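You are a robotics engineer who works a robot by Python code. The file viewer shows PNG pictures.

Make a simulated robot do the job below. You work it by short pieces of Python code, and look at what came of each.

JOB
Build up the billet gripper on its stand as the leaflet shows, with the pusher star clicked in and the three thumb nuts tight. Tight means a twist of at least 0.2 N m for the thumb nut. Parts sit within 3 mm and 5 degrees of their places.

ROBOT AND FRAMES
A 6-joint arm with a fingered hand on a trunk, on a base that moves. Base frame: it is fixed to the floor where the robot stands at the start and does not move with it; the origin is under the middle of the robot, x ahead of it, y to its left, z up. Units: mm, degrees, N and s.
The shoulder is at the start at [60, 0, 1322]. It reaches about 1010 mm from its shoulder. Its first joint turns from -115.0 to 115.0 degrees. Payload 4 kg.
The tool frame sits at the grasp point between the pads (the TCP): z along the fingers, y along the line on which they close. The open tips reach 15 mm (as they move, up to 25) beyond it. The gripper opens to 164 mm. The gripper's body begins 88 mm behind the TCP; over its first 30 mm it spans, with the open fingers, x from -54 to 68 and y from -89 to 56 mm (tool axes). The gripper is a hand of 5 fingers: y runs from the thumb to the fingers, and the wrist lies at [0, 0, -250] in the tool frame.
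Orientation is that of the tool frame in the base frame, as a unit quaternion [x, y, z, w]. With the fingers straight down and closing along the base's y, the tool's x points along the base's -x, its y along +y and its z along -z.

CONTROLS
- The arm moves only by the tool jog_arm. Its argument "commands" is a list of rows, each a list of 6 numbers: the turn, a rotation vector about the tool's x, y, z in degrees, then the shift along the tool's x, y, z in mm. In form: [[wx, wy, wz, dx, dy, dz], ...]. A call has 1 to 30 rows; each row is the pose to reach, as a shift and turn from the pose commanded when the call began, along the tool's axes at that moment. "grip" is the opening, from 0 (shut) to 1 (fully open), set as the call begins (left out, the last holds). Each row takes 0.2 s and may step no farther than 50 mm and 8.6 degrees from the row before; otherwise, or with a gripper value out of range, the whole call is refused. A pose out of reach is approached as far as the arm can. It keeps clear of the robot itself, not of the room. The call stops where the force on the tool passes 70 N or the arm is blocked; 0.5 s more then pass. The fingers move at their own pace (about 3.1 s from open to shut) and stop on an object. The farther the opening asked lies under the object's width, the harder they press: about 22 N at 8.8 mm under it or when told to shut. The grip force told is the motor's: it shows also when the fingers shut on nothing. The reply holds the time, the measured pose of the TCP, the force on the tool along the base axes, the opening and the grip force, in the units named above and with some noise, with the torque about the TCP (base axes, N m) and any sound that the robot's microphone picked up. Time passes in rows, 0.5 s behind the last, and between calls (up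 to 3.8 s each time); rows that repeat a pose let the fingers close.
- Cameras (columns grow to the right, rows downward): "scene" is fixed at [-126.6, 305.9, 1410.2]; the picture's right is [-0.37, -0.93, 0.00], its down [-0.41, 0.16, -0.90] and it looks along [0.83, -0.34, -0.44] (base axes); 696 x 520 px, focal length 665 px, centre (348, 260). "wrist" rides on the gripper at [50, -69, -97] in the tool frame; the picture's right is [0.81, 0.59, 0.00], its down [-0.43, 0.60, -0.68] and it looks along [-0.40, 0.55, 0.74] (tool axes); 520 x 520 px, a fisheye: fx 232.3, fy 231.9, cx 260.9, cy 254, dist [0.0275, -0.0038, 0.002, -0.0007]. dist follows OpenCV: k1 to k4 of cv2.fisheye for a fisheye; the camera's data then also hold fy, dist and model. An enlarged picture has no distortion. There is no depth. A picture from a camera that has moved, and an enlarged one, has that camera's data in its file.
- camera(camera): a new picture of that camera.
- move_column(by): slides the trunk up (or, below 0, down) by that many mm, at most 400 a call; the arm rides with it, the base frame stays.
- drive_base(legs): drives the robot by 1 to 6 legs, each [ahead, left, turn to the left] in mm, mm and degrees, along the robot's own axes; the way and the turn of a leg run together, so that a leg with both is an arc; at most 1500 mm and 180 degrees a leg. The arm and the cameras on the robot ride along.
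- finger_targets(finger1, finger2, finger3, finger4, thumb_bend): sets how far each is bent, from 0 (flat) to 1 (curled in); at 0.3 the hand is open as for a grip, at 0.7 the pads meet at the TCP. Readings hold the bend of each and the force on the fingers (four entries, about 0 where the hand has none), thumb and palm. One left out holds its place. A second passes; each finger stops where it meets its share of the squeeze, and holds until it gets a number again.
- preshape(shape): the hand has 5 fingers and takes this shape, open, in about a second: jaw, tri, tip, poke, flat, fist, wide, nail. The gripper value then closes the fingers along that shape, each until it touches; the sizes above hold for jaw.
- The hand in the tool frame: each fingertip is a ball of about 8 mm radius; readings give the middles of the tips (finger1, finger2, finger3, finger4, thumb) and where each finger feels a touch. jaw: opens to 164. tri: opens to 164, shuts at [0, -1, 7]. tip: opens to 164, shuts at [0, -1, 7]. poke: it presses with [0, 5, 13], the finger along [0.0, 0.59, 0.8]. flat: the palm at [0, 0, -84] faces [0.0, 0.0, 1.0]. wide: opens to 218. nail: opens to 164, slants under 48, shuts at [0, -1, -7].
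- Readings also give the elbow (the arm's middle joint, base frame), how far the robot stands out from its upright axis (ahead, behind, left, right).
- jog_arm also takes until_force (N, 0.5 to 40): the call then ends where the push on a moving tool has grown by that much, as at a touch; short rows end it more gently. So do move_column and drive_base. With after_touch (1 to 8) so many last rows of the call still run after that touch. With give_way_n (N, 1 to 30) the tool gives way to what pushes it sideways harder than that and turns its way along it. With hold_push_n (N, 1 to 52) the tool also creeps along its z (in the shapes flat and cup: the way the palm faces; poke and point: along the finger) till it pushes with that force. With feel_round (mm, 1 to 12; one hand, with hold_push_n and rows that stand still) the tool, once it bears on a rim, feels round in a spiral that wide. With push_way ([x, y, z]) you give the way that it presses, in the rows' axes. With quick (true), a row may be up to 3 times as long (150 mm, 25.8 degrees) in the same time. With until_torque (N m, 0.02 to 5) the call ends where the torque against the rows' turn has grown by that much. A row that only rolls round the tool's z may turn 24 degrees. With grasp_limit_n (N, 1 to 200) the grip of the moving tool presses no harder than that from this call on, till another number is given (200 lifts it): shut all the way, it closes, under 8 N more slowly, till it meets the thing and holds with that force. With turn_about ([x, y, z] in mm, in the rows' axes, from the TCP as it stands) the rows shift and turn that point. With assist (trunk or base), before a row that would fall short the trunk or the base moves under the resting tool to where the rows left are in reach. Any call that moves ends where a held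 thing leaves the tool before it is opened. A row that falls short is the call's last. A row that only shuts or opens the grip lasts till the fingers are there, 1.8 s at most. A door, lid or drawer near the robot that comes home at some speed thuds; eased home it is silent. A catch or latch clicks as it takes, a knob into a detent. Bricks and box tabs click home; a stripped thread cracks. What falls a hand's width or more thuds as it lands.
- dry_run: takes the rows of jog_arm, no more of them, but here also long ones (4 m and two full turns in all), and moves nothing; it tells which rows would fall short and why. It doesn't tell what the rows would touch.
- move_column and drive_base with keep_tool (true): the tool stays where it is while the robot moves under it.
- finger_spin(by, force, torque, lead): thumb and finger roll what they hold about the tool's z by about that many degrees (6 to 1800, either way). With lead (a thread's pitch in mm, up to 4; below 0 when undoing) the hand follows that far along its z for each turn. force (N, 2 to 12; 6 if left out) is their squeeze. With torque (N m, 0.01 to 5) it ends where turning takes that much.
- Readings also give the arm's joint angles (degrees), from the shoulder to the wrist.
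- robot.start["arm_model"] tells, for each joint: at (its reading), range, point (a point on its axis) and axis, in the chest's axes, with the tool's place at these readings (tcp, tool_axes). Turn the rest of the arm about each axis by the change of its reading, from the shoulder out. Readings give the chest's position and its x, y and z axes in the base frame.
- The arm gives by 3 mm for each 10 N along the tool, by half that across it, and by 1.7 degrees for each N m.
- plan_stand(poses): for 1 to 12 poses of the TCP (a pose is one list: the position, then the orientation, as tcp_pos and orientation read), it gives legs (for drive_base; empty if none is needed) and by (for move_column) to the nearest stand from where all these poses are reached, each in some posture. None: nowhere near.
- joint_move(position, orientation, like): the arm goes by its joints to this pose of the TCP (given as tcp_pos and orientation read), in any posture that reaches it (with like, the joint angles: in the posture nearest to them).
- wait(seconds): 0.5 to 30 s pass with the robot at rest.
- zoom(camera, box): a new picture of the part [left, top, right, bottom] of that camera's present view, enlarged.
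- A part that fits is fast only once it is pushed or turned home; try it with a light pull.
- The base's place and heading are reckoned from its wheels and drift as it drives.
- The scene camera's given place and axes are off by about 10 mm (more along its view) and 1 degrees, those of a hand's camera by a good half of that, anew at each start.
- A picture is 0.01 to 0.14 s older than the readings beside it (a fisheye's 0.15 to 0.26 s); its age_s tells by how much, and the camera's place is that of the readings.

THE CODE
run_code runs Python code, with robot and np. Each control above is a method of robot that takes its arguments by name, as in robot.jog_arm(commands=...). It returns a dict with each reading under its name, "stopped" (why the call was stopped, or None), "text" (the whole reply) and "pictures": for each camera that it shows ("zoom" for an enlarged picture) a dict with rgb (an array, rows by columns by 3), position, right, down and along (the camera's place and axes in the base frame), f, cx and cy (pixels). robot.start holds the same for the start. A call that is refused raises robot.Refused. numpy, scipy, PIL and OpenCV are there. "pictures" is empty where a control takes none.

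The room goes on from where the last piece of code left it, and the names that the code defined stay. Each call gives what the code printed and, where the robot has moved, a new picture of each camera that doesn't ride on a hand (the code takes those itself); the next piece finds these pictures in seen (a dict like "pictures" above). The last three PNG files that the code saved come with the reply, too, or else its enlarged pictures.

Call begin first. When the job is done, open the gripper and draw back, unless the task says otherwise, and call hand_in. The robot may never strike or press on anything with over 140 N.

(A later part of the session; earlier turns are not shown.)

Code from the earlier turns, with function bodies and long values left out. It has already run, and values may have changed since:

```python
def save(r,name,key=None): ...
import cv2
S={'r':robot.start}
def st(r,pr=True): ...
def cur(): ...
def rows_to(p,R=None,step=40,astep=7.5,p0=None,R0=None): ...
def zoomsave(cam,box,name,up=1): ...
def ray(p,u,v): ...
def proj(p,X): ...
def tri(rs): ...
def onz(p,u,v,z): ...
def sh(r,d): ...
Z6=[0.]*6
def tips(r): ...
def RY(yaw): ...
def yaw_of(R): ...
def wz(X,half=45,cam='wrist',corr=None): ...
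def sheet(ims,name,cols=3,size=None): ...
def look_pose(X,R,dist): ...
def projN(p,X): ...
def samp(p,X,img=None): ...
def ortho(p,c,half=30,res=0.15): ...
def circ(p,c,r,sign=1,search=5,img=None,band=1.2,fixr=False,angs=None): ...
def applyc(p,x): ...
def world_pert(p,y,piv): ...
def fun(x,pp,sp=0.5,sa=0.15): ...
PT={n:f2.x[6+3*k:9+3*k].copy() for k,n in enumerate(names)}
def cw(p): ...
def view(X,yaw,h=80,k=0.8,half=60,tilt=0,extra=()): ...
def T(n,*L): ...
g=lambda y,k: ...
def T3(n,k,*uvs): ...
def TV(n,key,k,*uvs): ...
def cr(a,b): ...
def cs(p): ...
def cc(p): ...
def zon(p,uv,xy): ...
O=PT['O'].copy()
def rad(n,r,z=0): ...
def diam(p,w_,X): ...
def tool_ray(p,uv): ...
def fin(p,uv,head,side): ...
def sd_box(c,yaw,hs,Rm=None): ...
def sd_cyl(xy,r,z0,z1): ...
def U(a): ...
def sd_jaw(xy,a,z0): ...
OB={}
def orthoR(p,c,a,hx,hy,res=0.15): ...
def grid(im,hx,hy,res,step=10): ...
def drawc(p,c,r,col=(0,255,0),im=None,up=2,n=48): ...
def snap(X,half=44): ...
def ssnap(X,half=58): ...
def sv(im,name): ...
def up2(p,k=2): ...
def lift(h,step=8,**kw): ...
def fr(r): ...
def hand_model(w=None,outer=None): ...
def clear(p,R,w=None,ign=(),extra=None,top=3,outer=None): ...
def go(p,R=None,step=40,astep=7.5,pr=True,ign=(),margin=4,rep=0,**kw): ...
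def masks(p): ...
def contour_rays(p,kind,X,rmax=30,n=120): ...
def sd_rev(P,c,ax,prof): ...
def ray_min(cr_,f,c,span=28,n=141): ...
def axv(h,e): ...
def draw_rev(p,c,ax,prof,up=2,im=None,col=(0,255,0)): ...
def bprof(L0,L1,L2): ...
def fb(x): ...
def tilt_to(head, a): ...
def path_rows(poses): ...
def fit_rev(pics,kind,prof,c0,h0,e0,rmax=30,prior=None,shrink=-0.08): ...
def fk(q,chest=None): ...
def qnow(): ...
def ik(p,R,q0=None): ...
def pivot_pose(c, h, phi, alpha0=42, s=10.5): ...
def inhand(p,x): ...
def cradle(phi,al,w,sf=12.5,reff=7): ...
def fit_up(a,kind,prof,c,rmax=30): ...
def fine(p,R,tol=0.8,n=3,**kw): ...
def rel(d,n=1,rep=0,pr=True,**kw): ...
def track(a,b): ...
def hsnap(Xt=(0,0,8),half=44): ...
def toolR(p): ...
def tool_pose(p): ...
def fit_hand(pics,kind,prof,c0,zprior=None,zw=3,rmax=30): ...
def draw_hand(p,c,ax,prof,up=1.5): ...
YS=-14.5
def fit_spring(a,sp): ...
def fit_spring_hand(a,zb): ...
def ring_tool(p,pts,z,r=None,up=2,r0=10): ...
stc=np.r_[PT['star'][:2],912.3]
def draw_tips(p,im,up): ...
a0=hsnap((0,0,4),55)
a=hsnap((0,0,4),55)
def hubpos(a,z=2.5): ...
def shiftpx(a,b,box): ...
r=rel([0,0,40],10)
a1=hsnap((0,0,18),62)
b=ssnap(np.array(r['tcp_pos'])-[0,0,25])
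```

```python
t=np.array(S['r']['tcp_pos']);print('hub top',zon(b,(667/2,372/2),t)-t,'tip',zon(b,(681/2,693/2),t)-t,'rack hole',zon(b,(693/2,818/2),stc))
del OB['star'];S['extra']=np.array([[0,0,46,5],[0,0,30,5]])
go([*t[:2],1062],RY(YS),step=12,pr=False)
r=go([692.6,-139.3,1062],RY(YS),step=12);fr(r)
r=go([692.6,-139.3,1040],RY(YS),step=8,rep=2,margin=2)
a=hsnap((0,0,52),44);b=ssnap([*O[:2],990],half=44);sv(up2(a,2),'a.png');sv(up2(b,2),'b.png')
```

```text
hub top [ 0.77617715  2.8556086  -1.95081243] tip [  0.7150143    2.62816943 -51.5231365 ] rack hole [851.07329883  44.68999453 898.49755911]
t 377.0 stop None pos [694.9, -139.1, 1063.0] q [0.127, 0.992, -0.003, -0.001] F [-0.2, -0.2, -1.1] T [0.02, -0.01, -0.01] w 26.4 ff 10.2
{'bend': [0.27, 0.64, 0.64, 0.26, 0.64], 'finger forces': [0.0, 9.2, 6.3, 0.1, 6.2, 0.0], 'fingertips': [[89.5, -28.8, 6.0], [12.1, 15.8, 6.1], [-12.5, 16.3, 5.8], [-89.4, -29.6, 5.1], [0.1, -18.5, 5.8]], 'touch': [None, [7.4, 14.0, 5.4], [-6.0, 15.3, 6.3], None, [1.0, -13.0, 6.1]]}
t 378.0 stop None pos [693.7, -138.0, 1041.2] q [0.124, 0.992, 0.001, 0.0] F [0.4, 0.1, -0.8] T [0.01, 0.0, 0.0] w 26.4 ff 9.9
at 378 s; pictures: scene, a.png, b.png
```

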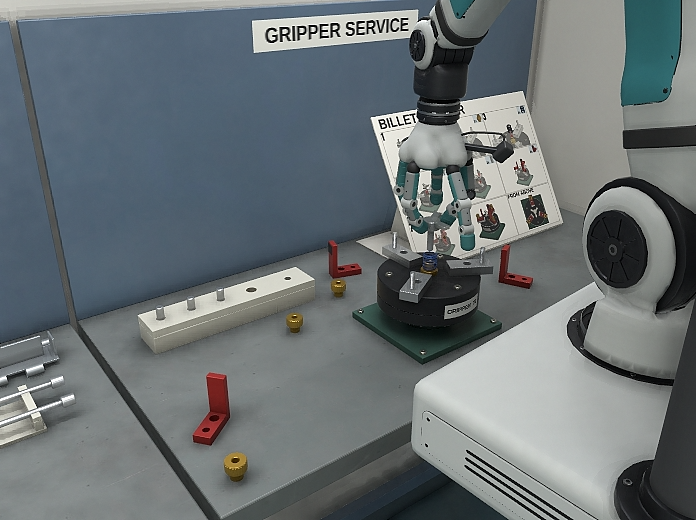

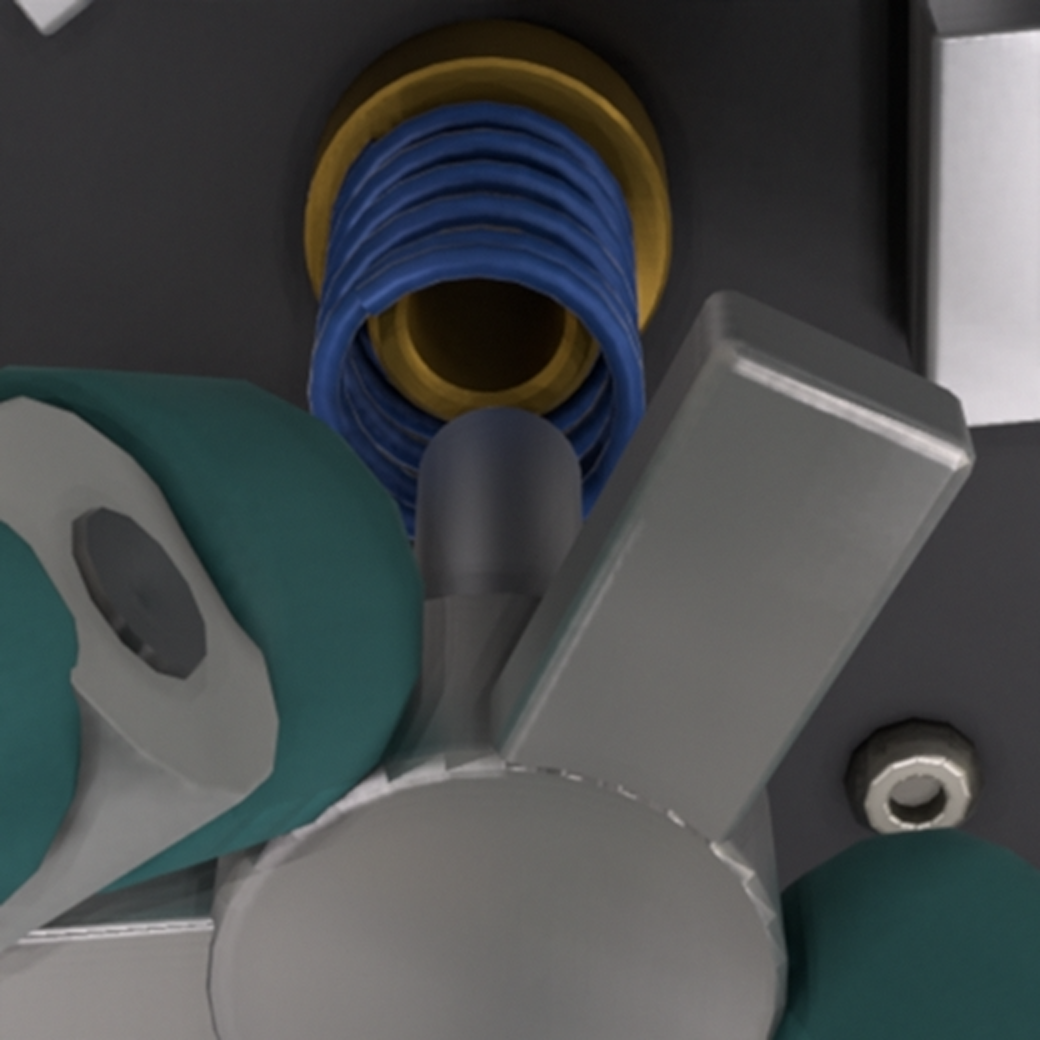

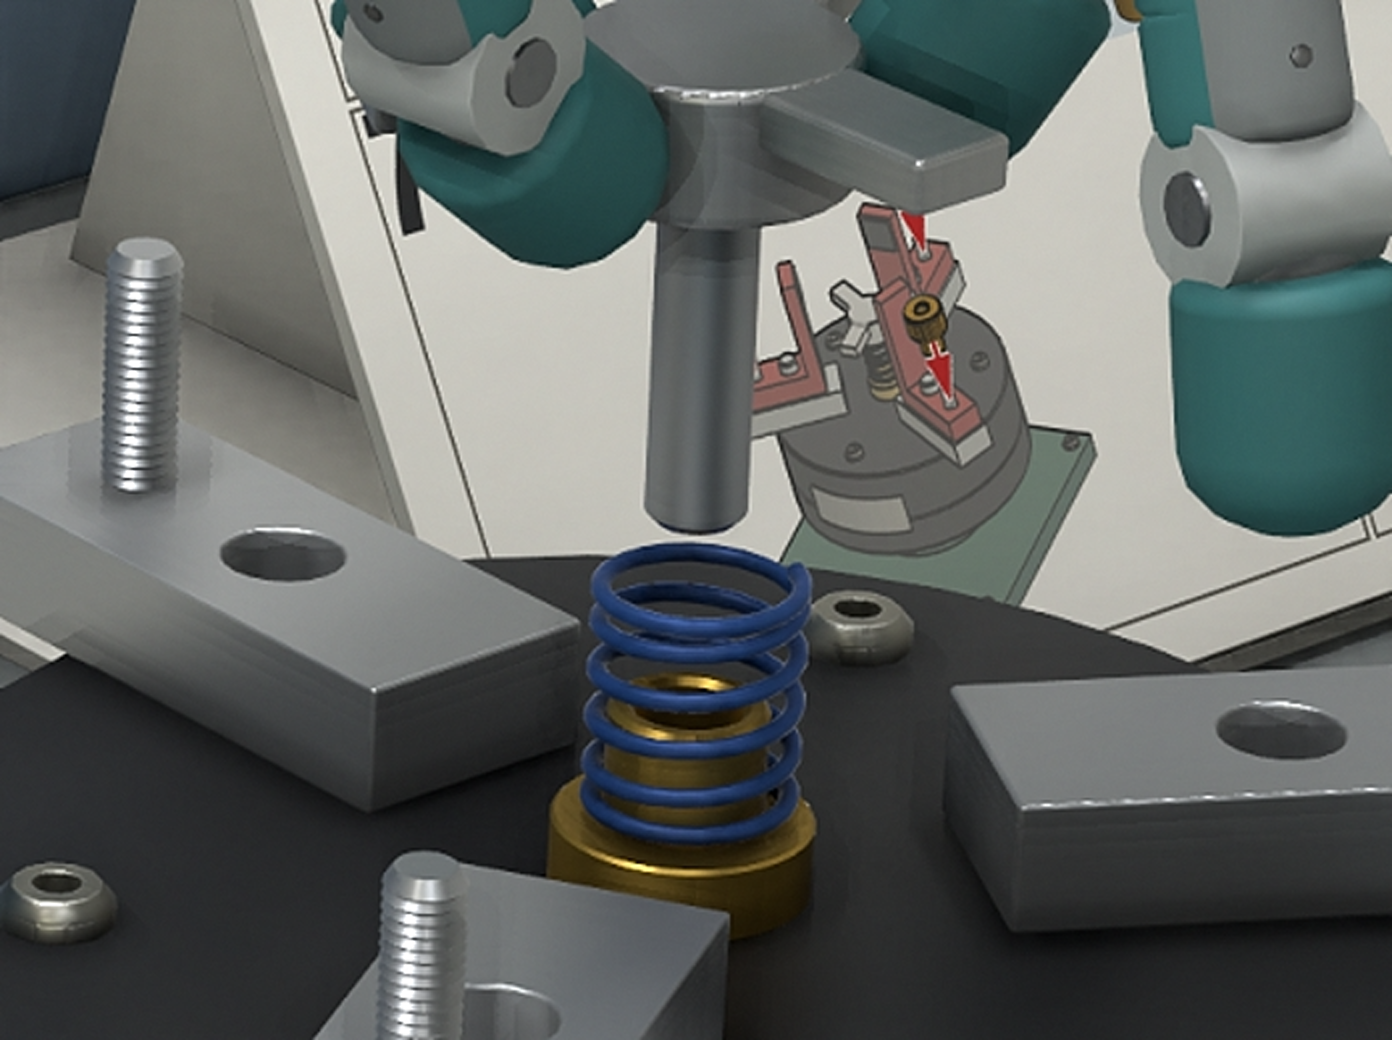

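```python
def two_cam(L,up=2):
    A=[];B=[]
    for p,(u1,z1),(u2,z2) in L:
        q=cc(p);X1=onz(q,u1[0]/up,u1[1]/up,z1);X2=onz(q,u2[0]/up,u2[1]/up,z2)
        v=(X2-q['position'])[:2];v/=np.linalg.norm(v);n=np.array([-v[1],v[0]]);A.append(n);B.append((X1-X2)[:2]@n)
        print('  lateral',round(B[-1],2),'radial',round((X1-X2)[:2]@v,2))
    d=np.linalg.solve(np.array(A),np.array(B));print('part-target',d.round(2));return d
zt=zon(b,(696/2,512/2),O)[2];print(zt)
d=two_cam([(a,((500,483),zt),((486,325),970)),(b,((696,512),zt),((689,705),970.5))])
r=rel([-d[0],-d[1],-(zt-973.5)],5,rep=2)
a=hsnap((0,0,45),44);b=ssnap([*O[:2],985],half=40);sv(up2(a,2),'a.png');sv(up2(b,2),'b.png')
```

```text
991.4427758677365
  lateral 1.2 radial 0.12
  lateral 0.53 radial -0.39
part-target [-0.69  0.98]
t 379.5 stop None pos [692.1, -140.4, 1023.5] q [0.124, 0.992, 0.001, -0.001] F [-0.3, -0.7, -0.7] T [0.02, -0.01, -0.01] w 25.7 ff 10.6
at 380 s; pictures: scene, a.png, b.png
```

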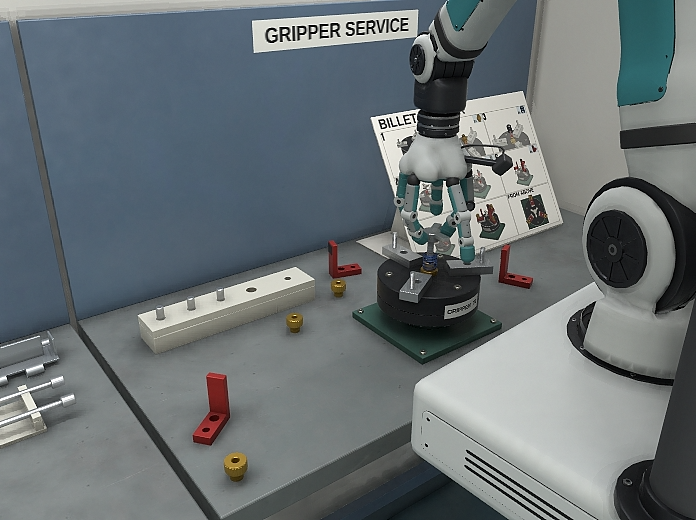

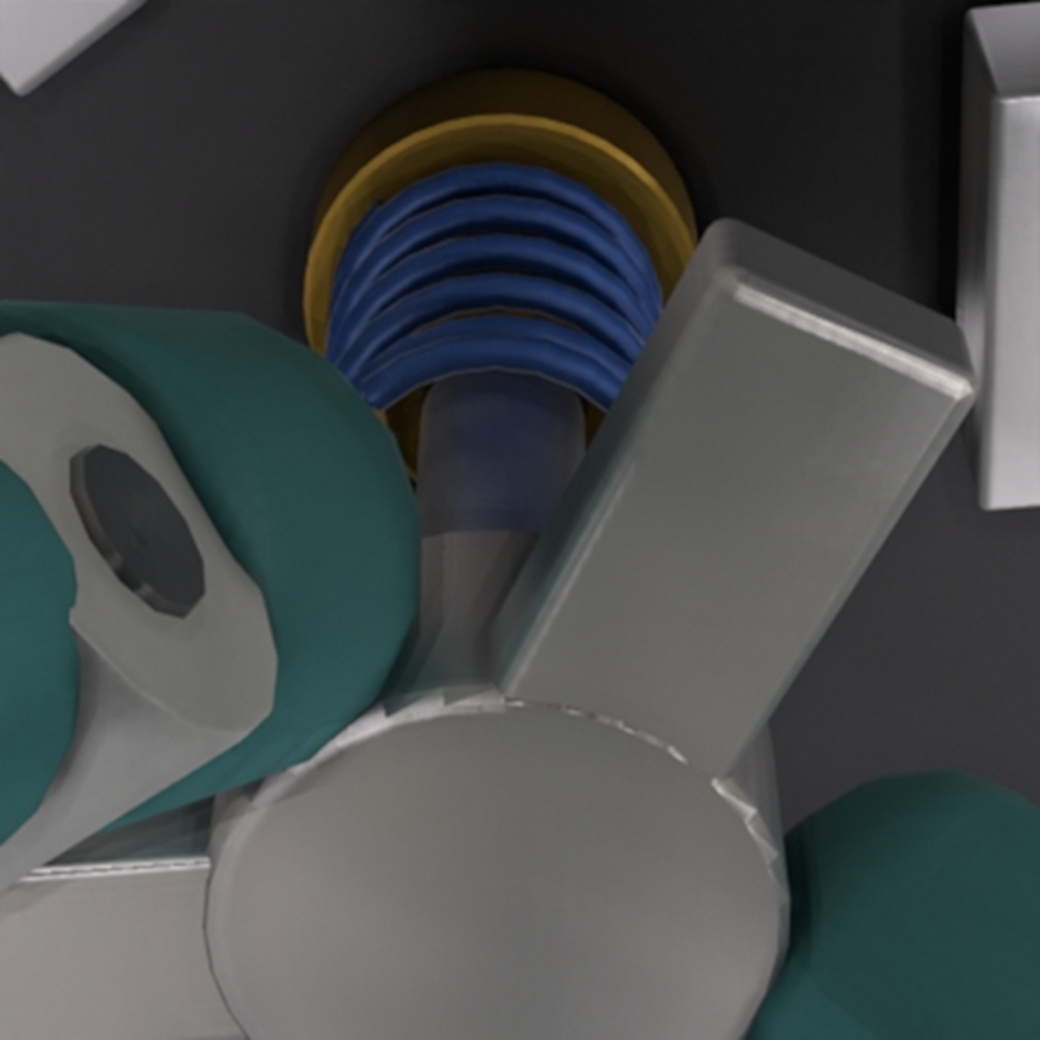

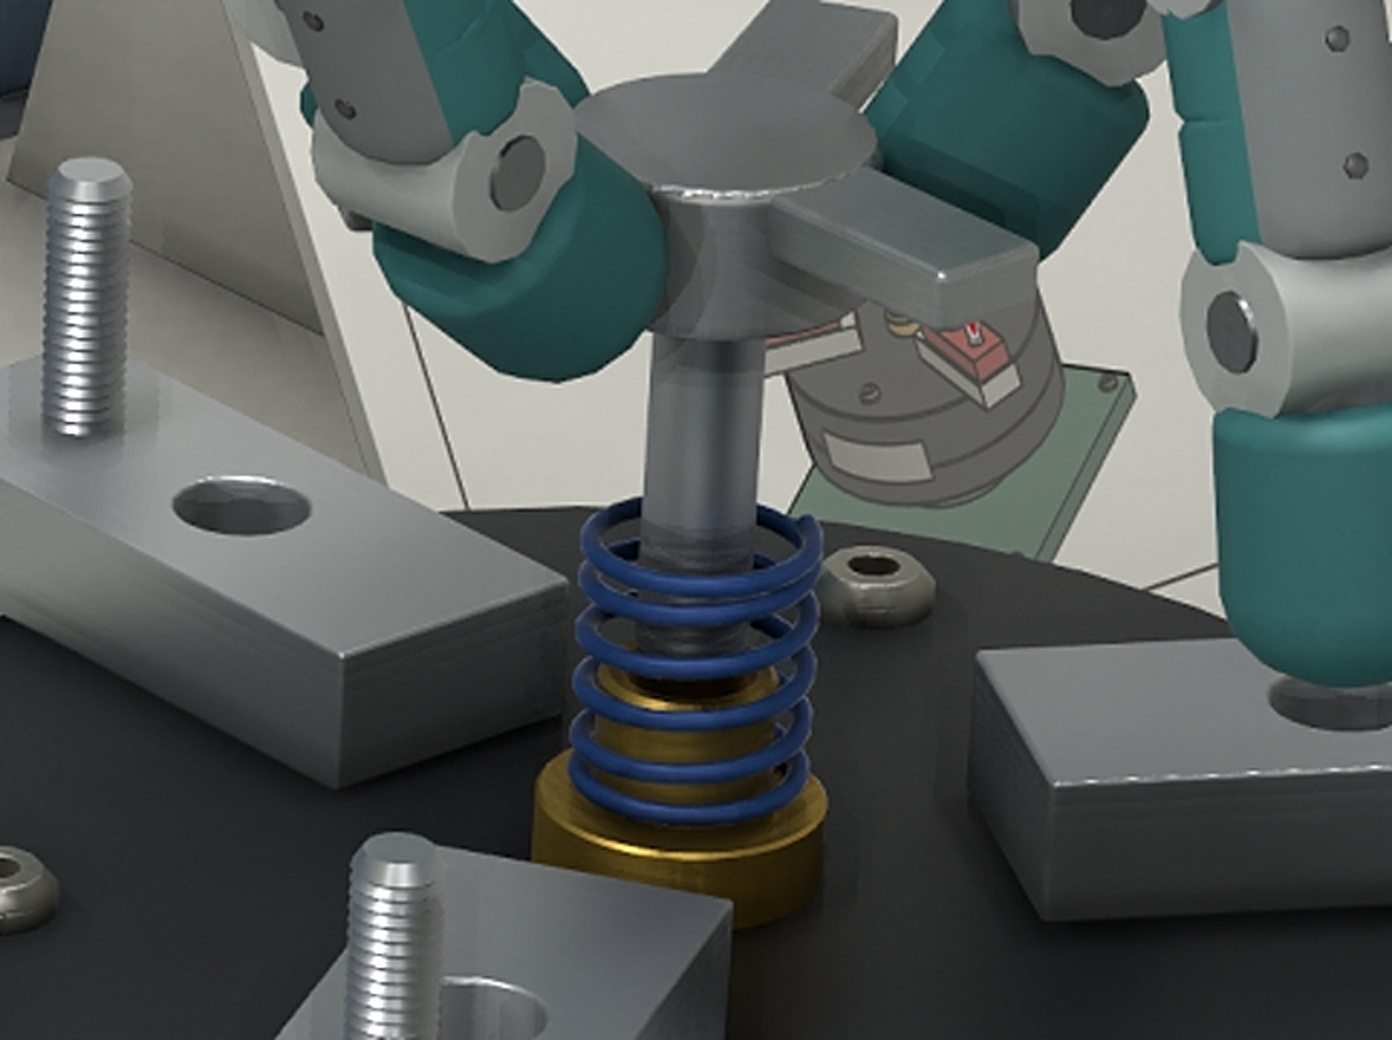

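```python
r=rel([0,0,-36],24,until_force=3);fr(r);print(r['text'].split('chest axes')[1])
r=st(robot.wait(seconds=0.6));print(r['mean force'])
a=hsnap((0,0,10),62);b=ssnap([*O[:2],985],half=40);sv(up2(a,1.5),'a.png');sv(up2(b,1.5),'b.png')
```

```text
t 383.6 stop stopped in row 18: the force on the tool changed by as much as was asked; the commanded pose now lies on the row's line, as far along as the tool got pos [692.7, -141.1, 998.1] q [0.124, 0.992, 0.001, -0.001] F [-1.7, 0.1, 0.8] T [0.04, 0.0, 0.0] w 26.4 ff 10.1
{'bend': [0.27, 0.64, 0.64, 0.26, 0.64], 'finger forces': [0.1, 9.4, 6.3, 0.1, 6.0, 0.1], 'fingertips': [[89.5, -28.8, 6.0], [11.8, 16.8, 6.4], [-11.5, 16.2, 5.5], [-89.4, -29.6, 5.1], [0.1, -18.5, 5.8]], 'touch': [None, [7.7, 14.0, 6.4], [-6.7, 14.7, 5.9], None, [1.0, -13.1, 6.2]]}
: [[0.9386, 0.3449, -0.0008], [-0.3449, 0.9386, -0.0005], [0.0005, 0.0007, 1.0]]
heard: snap
stopped in row 18: the force on the tool changed by as much as was asked; the commanded pose now lies on the row's line, as far along as the tool got
t 384.2 stop None pos [692.7, -141.1, 998.1] q [0.124, 0.992, 0.001, -0.001] F [-1.1, 0.7, 0.2] T [0.04, 0.01, 0.0] w 26.4 ff 9.9
[-1.45, 0.63, 1.33]
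at 384 s; pictures: scene, a.png, b.png
```

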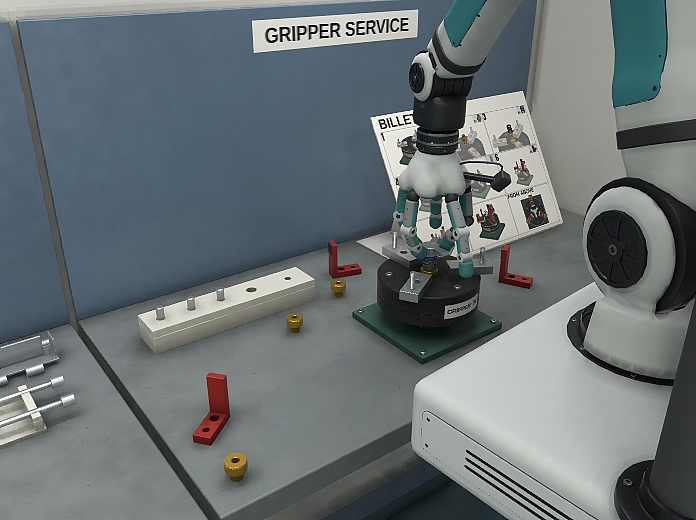

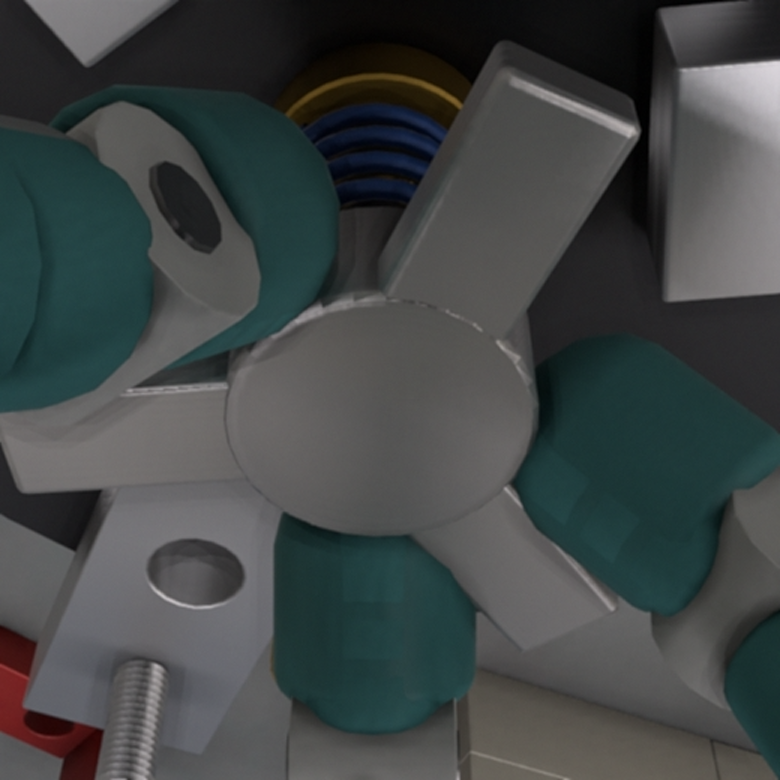

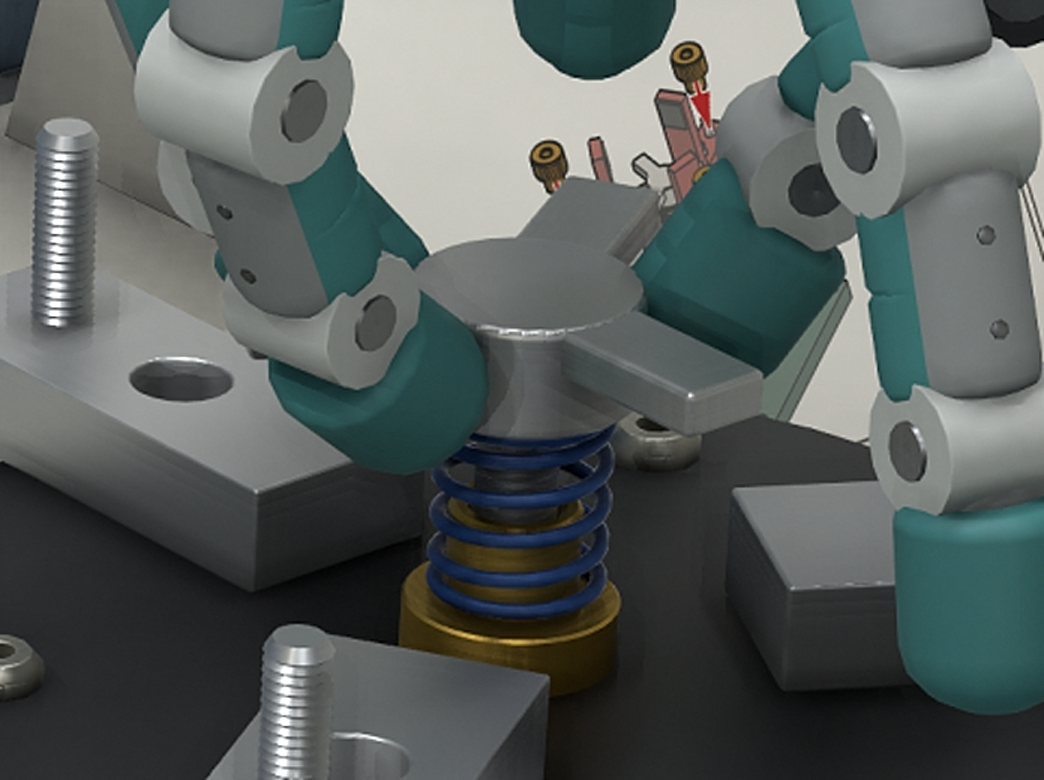

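```python
def heard(r): return [l for l in r['text'].split('\n') if l.startswith('heard')]
def hubz():
    b=ssnap([*O[:2],985],half=40);return b
b0=b
for k in range(6):
    r=rel([0,0,-1],1,rep=3,pr=False);print(r['tcp_pos'],r['mean force'],heard(r),r['finger forces'])
    if r['mean force'][2]>9: break
b1=ssnap([*O[:2],985],half=40)
for k in range(9):
    r=rel([0,0,1],1,rep=3,pr=False);print(r['tcp_pos'],r['mean force'],heard(r))
    if r['mean force'][2]<-3.5: break
b2=ssnap([*O[:2],985],half=40)
sheet([b0['rgb'],b1['rgb'],b2['rgb']],'a.png',2)
```

```text
[692.7, -141.1, 997.9] [-1.17, 0.49, 3.62] [] [0.1, 9.8, 6.4, 0.0, 6.3, 0.0]
[692.7, -141.1, 997.7] [-1.63, 0.92, 6.47] [] [0.0, 10.2, 6.6, 0.0, 6.7, 0.0]
[691.7, -140.4, 998.2] [-1.37, 0.49, 8.44] [] [0.0, 10.5, 6.9, 0.0, 7.1, 0.0]
[691.7, -140.4, 998.1] [-2.2, 0.64, 8.99] [] [0.0, 10.6, 6.8, 0.0, 7.1, 0.1]
[691.8, -140.5, 997.7] [-1.83, 0.44, 10.76] [] [0.0, 10.8, 7.6, 0.1, 7.1, 0.0]
[691.8, -140.5, 997.9] [-2.13, 0.51, 9.21] []
[691.8, -140.5, 998.1] [-1.93, 0.7, 7.07] []
[691.9, -140.5, 998.1] [-1.87, 0.97, 6.4] []
[691.9, -140.5, 998.3] [-1.53, 0.71, 4.21] []
[691.9, -140.5, 998.5] [-1.28, 0.92, 2.31] []
[694.1, -141.4, 999.4] [-1.58, 0.75, 0.0] []
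[694.2, -141.4, 999.7] [-1.46, 1.07, -3.22] []
[693.4, -141.7, 1001.4] [-1.86, 0.76, -5.41] []
at 396 s; pictures: scene, a.png
```

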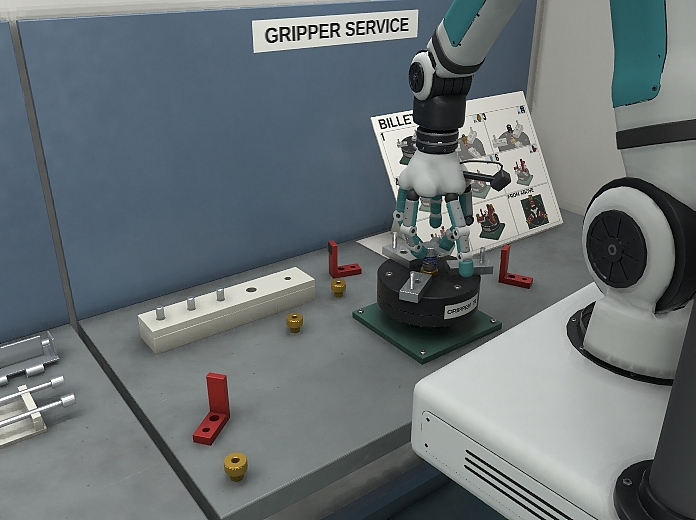

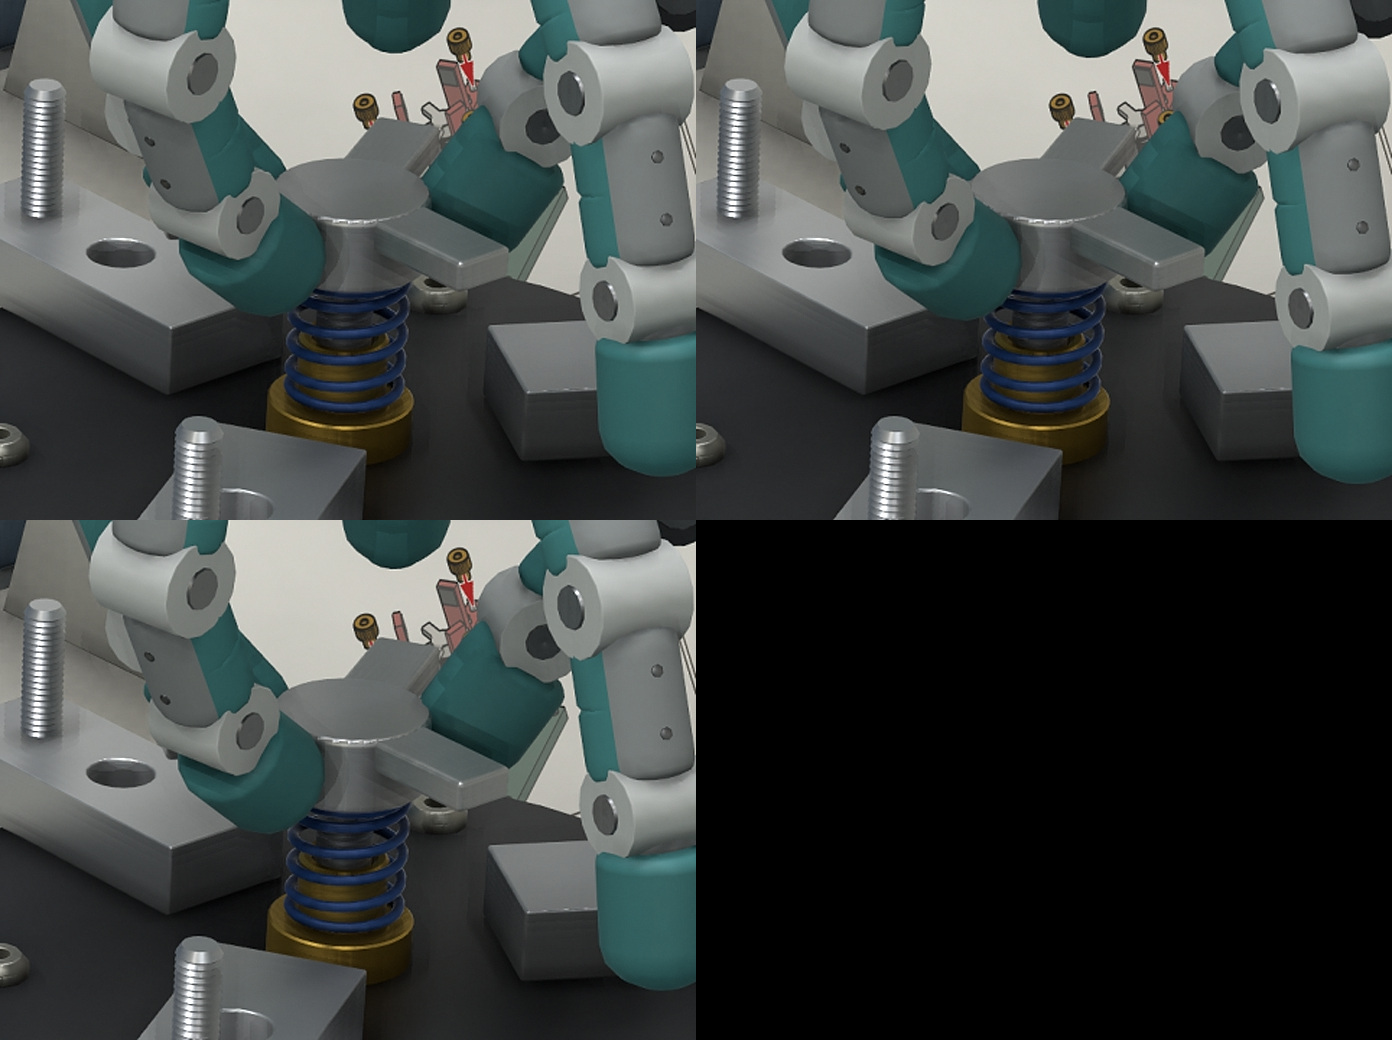

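```python
r=rel([0,0,-2],2,rep=2,pr=False);print(r['mean force'])
r=st(robot.jog_arm(commands=[Z6]*3,grip=42/164,grasp_limit_n=10));r=st(robot.wait(seconds=1));S['extra']=None
r=rel([0,0,50],6);print(heard(r))
st(robot.jog_arm(commands=[Z6]*3,grip=0.8))
p,_=cur();r=go([p[0]-20,p[1]-15,1075],RY(YS),rep=3)
a=snap([*O[:2],985],half=75)
b=ssnap([*O[:2],985],half=58);sv(up2(b,1.5),'b.png')
sv(grid(orthoR(cw(a),np.r_[O[:2],995.5],15.5,50,50,0.1),50,50,0.1),'a.png')
```

```text
[-1.6, 0.62, -1.66]
t 398.9 stop None pos [694.0, -141.8, 999.7] q [0.124, 0.992, 0.001, -0.001] F [-0.5, 0.5, -0.2] T [0.01, 0.04, 0.02] w 43.0 ff 0.1
t 399.9 stop None pos [694.0, -141.8, 999.7] q [0.124, 0.992, 0.001, -0.001] F [0.0, 0.1, -0.5] T [-0.01, -0.01, 0.01] w 43.0 ff 0.0
t 401.6 stop None pos [692.6, -141.4, 1050.0] q [0.124, 0.992, 0.001, 0.0] F [-0.7, 0.6, 0.7] T [-0.02, 0.01, -0.04] w 43.0 ff 0.1
[]
t 403.9 stop None pos [692.7, -141.3, 1049.7] q [0.124, 0.992, 0.001, -0.001] F [-0.4, -0.3, 0.2] T [-0.03, -0.02, 0.0] w 130.0 ff 0.1
t 405.0 stop None pos [672.7, -155.0, 1074.2] q [0.129, 0.992, 0.0, 0.004] F [-1.1, -0.4, -0.9] T [0.01, 0.03, 0.02] w 130.0 ff 0.1
at 405 s; pictures: scene, b.png, a.png
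```

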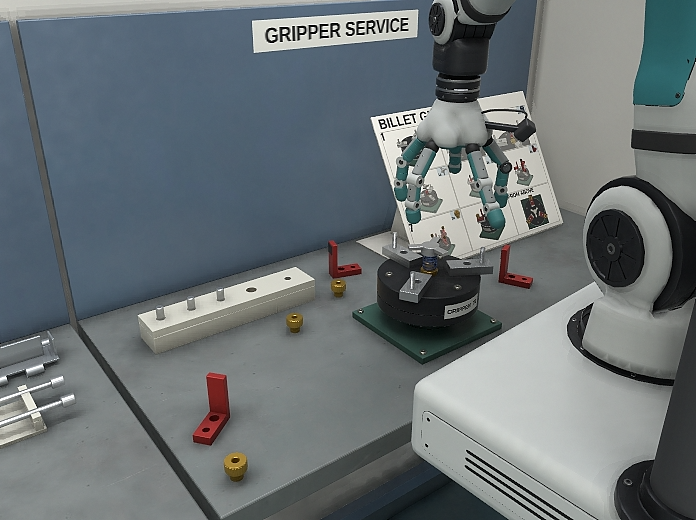

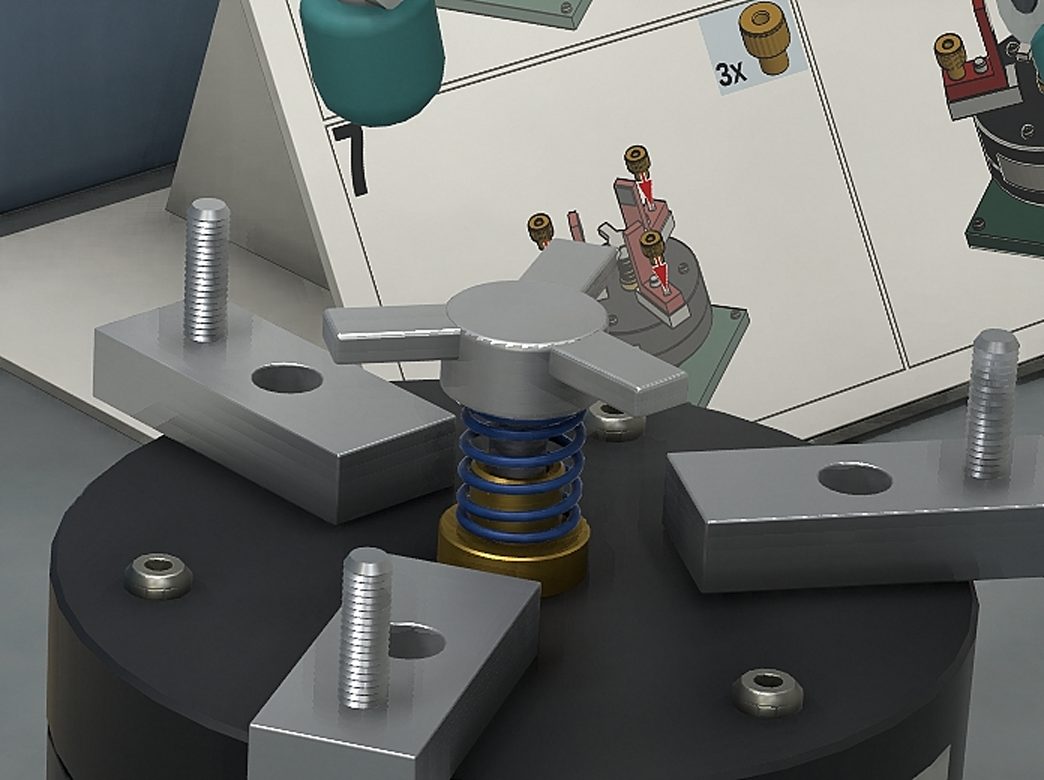

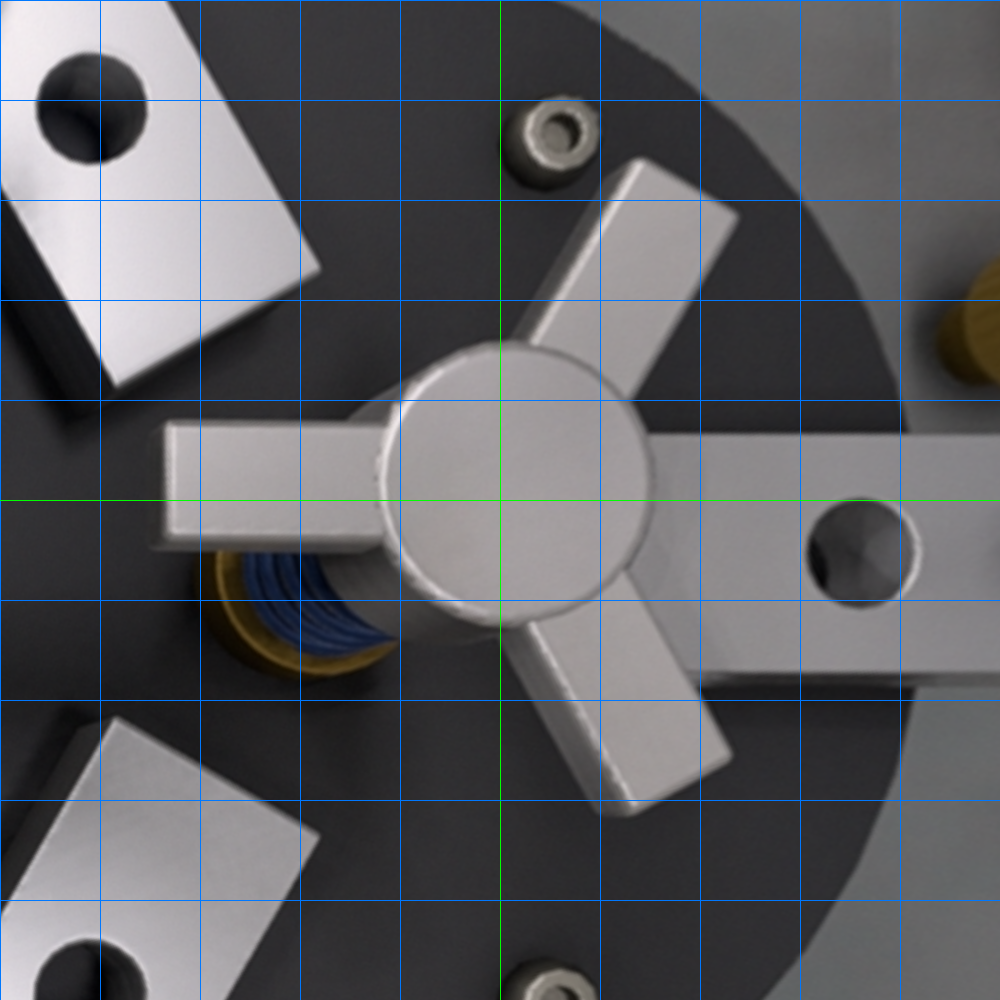

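```python
print('star top',zon(b,(527/1.5,312/1.5),O))
OB['hub']=sd_cyl(O,14,984,997.5)
for k,a_ in enumerate((75.5,195.5,315.5)): OB['arm%d'%k]=sd_box(np.r_[O[:2],994.3]+U(a_)*22,a_,[13,6,3.2])
def table_(n,z,ws,outs,ign=(),r=60.3,step=6,rng=(-230,100)):
    out=[]
    for yaw in np.arange(rng[0],rng[1],step):
        out.append((yaw,min(clear(rad(n,r,z),RY(yaw),w_,ign,outer=o,top=1)[0] for w_ in ws for o in outs)))
    return out
saved=dict(OB)
for n in 'BC': OB['dow'+n]=sd_cyl(rad(n,60.3),6,965,984)
for outs in((94,105,118),(110,118),(94,)):
    print(outs,[(int(y),c) for y,c in table_('A',981.5,(7,20),outs,['sliderA'],rng=(-255,105)) if c[0]>1.5])
OB.clear();OB.update(saved)
for outs in((94,105,118),):
    print('none',[(int(y),c) for y,c in table_('A',981.5,(7,20),outs,['sliderA'],rng=(-255,105)) if c[0]>1.5])
```

```text
star top [ 693.0073792  -138.75331031  999.34936202]
(94, 105, 118) []
(110, 118) [(-165, (3.7, 'arm2')), (-159, (4.0, 'studA')), (9, (3.7, 'studA')), (15, (4.3, 'arm0'))]
(94,) []
none []
at 405 s; pictures: none, as the robot has not moved
```

```python
OB['hub']=sd_cyl(O,14,985,999)
for k,a_ in enumerate((75.5,195.5,315.5)): OB['arm%d'%k]=sd_box(np.r_[O[:2],995.5]+U(a_)*22,a_,[13,6,3.5])
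saved=dict(OB)
for n in 'BC': OB['dow'+n]=sd_cyl(rad(n,60.3),6,965,984)
for z in(981.5,985):
  for y,c in table_('A',z,(7,20),(112,118),['sliderA'],rng=(-10,50),step=4): print(z,y,c)
OB.clear();OB.update(saved)
for n in('d3','d2','d1'):
    print(n,[(y,min(clear(np.r_[PT[n][:2],916.],RY(y),w_,[n],outer=o,top=1,extra=None)[0] for w_ in(7,24) for o in(94,118))) for y in(-120,-105,-90,-75,-60,-45,-30,-15)])
```

```text
981.5 -10 (-2.7, 'studA')
981.5 -6 (-2.4, 'arm1')
981.5 -2 (-2.3, 'arm1')
981.5 2 (-2.3, 'arm1')
981.5 6 (1.0, 'arm1')
981.5 10 (4.0, 'studA')
981.5 14 (4.9, 'arm0')
981.5 18 (2.4, 'arm0')
981.5 22 (-3.4, 'dowC')
981.5 26 (-7.2, 'dowC')
981.5 30 (-6.7, 'dowC')
981.5 34 (-7.8, 'studC')
981.5 38 (-4.7, 'arm0')
981.5 42 (-4.7, 'arm0')
981.5 46 (-4.6, 'arm0')
985 -10 (-2.7, 'studA')
985 -6 (-1.3, 'studA')
985 -2 (-0.5, 'arm1')
985 2 (-0.5, 'arm1')
985 6 (2.4, 'arm1')
985 10 (4.0, 'studA')
985 14 (5.1, 'studA')
985 18 (2.7, 'arm0')
985 22 (-1.4, 'dowC')
985 26 (-4.0, 'dowC')
985 30 (-4.8, 'studC')
985 34 (-5.9, 'studC')
985 38 (-3.7, 'arm0')
985 42 (-3.7, 'arm0')
985 46 (-3.5, 'arm0')
d3 [(-120, (1.0, 'rack')), (-105, (0.3, 'rack')), (-90, (-8.6, 'd1')), (-75, (0.3, 'rack')), (-60, (0.3, 'rack')), (-45, (0.3, 'rack')), (-30, (1.0, 'rack')), (-15, (0.2, 'd2'))]
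d2 [(-120, (0.8, 'd3')), (-105, (1.0, 'rack')), (-90, (1.0, 'rack')), (-75, (0.3, 'rack')), (-60, (0.3, 'rack')), (-45, (0.3, 'rack')), (-30, (1.0, 'rack')), (-15, (0.8, 'd1'))]
d1 [(-120, (1.0, 'rack')), (-105, (1.0, 'rack')), (-90, (1.0, 'rack')), (-75, (0.3, 'rack')), (-60, (-7.6, 'd3')), (-45, (0.3, 'rack')), (-30, (1.0, 'rack')), (-15, (1.0, 'rack'))]
at 405 s; pictures: none, as the robot has not moved
```

```python
YD=-45
def hover_dowel(n):
    c0=np.r_[PT[n][:2],918.4]
    p,R=cur()
    if p[2]<1050: go([p[0],p[1],1055],R,pr=False)
    go([*c0[:2],1055],RY(YD),grip=28/164,pr=False,grasp_limit_n=10)
    go([*c0[:2],965],RY(YD),step=25,pr=False)
    r=go([*c0[:2],942],RY(YD),step=10,rep=3)
    a=snap(c0);c,rr,e=circ(cw(a),c0,5.0,sign=0,search=3.5,band=0.7);print('dowel',(c-c0).round(1),round(rr,2),round(e,2))
    sv(drawc(a,c,rr,up=1.5),'a.png');return c
cd=hover_dowel('d3')
```

```text
t 409.8 stop None pos [815.7, 164.1, 941.1] q [0.383, 0.924, 0.0, 0.001] F [0.1, -0.1, 0.2] T [0.0, 0.02, 0.03] w 29.2 ff 0.1
dowel [-0.2 -0.4  0. ] 5.05 0.09
at 410 s; pictures: scene, a.png
```

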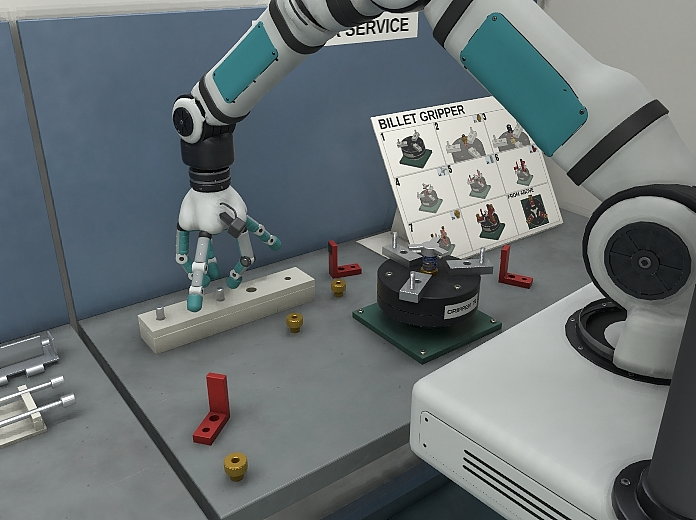

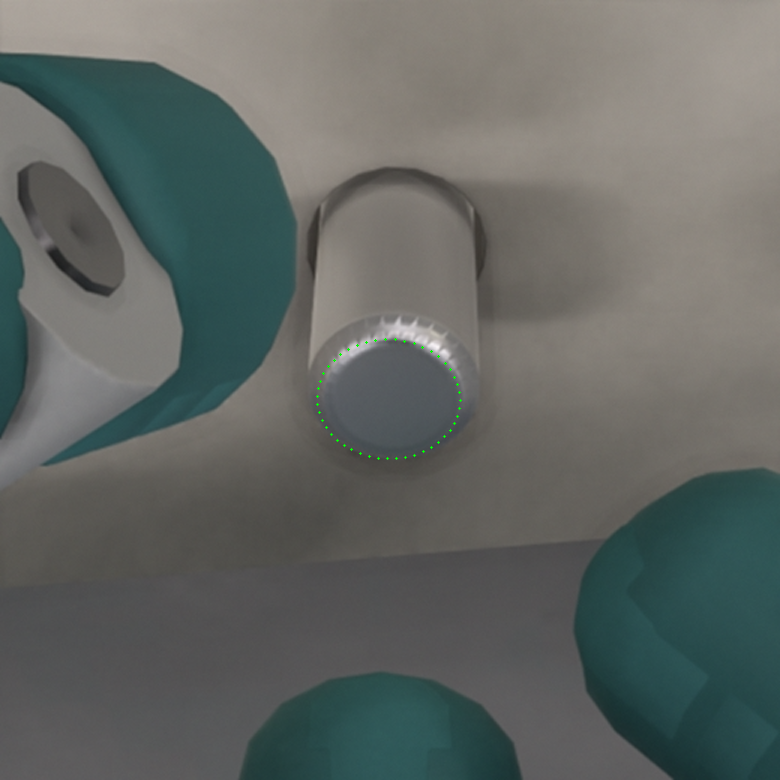

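```python
def pick_dowel(n,c):
    r=go([c[0],c[1],917.5],RY(YD),step=6,ign=[n,'rack'],rep=1,margin=2)
    r=st(robot.jog_arm(commands=[Z6]*3,grip=0.0,grasp_limit_n=9));fr(r)
    assert min(r['finger forces'][k] for k in(1,2,4))>1
    r=st(robot.finger_targets(finger1=0,finger4=0),False)
    r=rel([0,0,7],3,pr=False);a0=hsnap((0,0,8))
    r=rel([0,0,23],8,rep=3);fr(r);del OB[n]
    a=hsnap((0,0,8));b=ssnap(np.array(r['tcp_pos'])-[0,0,15],half=44)
    sheet([up2(a0,1.4),up2(a,1.4)],'a.png',2);sv(up2(b,1.5),'b.png');return a,b
ad,bd=pick_dowel('d3',cd)
```

```text
t 411.1 stop None pos [817.1, 165.4, 918.9] q [0.384, 0.924, 0.0, -0.003] F [0.3, -0.5, -0.1] T [0.02, 0.01, 0.01] w 29.2 ff 0.2
t 413.2 stop None pos [817.0, 165.3, 918.9] q [0.384, 0.924, 0.0, -0.003] F [-0.5, -0.2, -1.0] T [-0.02, -0.02, 0.02] w 9.3 ff 8.6
{'bend': [0.21, 0.69, 0.68, 0.2, 0.67], 'finger forces': [0.1, 4.8, 4.8, 0.0, 7.3, 0.1], 'fingertips': [[96.5, -30.3, 1.3], [7.4, 8.5, 6.1], [-7.3, 10.0, 5.8], [-97.1, -31.3, 1.0], [-0.5, -11.8, 6.3]], 'touch': [None, [2.8, 5.3, 5.3], [-3.7, 4.5, 5.6], None, [-0.6, -5.9, 6.4]]}
t 417.3 stop None pos [816.0, 164.8, 948.4] q [0.384, 0.924, 0.0, -0.003] F [-0.4, -0.4, 0.3] T [-0.02, 0.0, 0.02] w 96.1 ff 7.7
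{'bend': [0.11, 0.69, 0.68, 0.15, 0.67], 'finger forces': [0.0, 4.8, 4.9, 0.0, 7.3, 0.0], 'fingertips': [[107.8, -34.9, -7.1], [7.4, 8.5, 6.1], [-7.3, 10.0, 5.8], [-102.4, -33.0, -2.8], [-0.4, -11.1, 6.6]], 'touch': [None, [3.2, 5.1, 6.0], [-4.1, 4.9, 5.5], None, [-0.8, -5.5, 5.7]]}
at 417 s; pictures: scene, a.png, b.png
```

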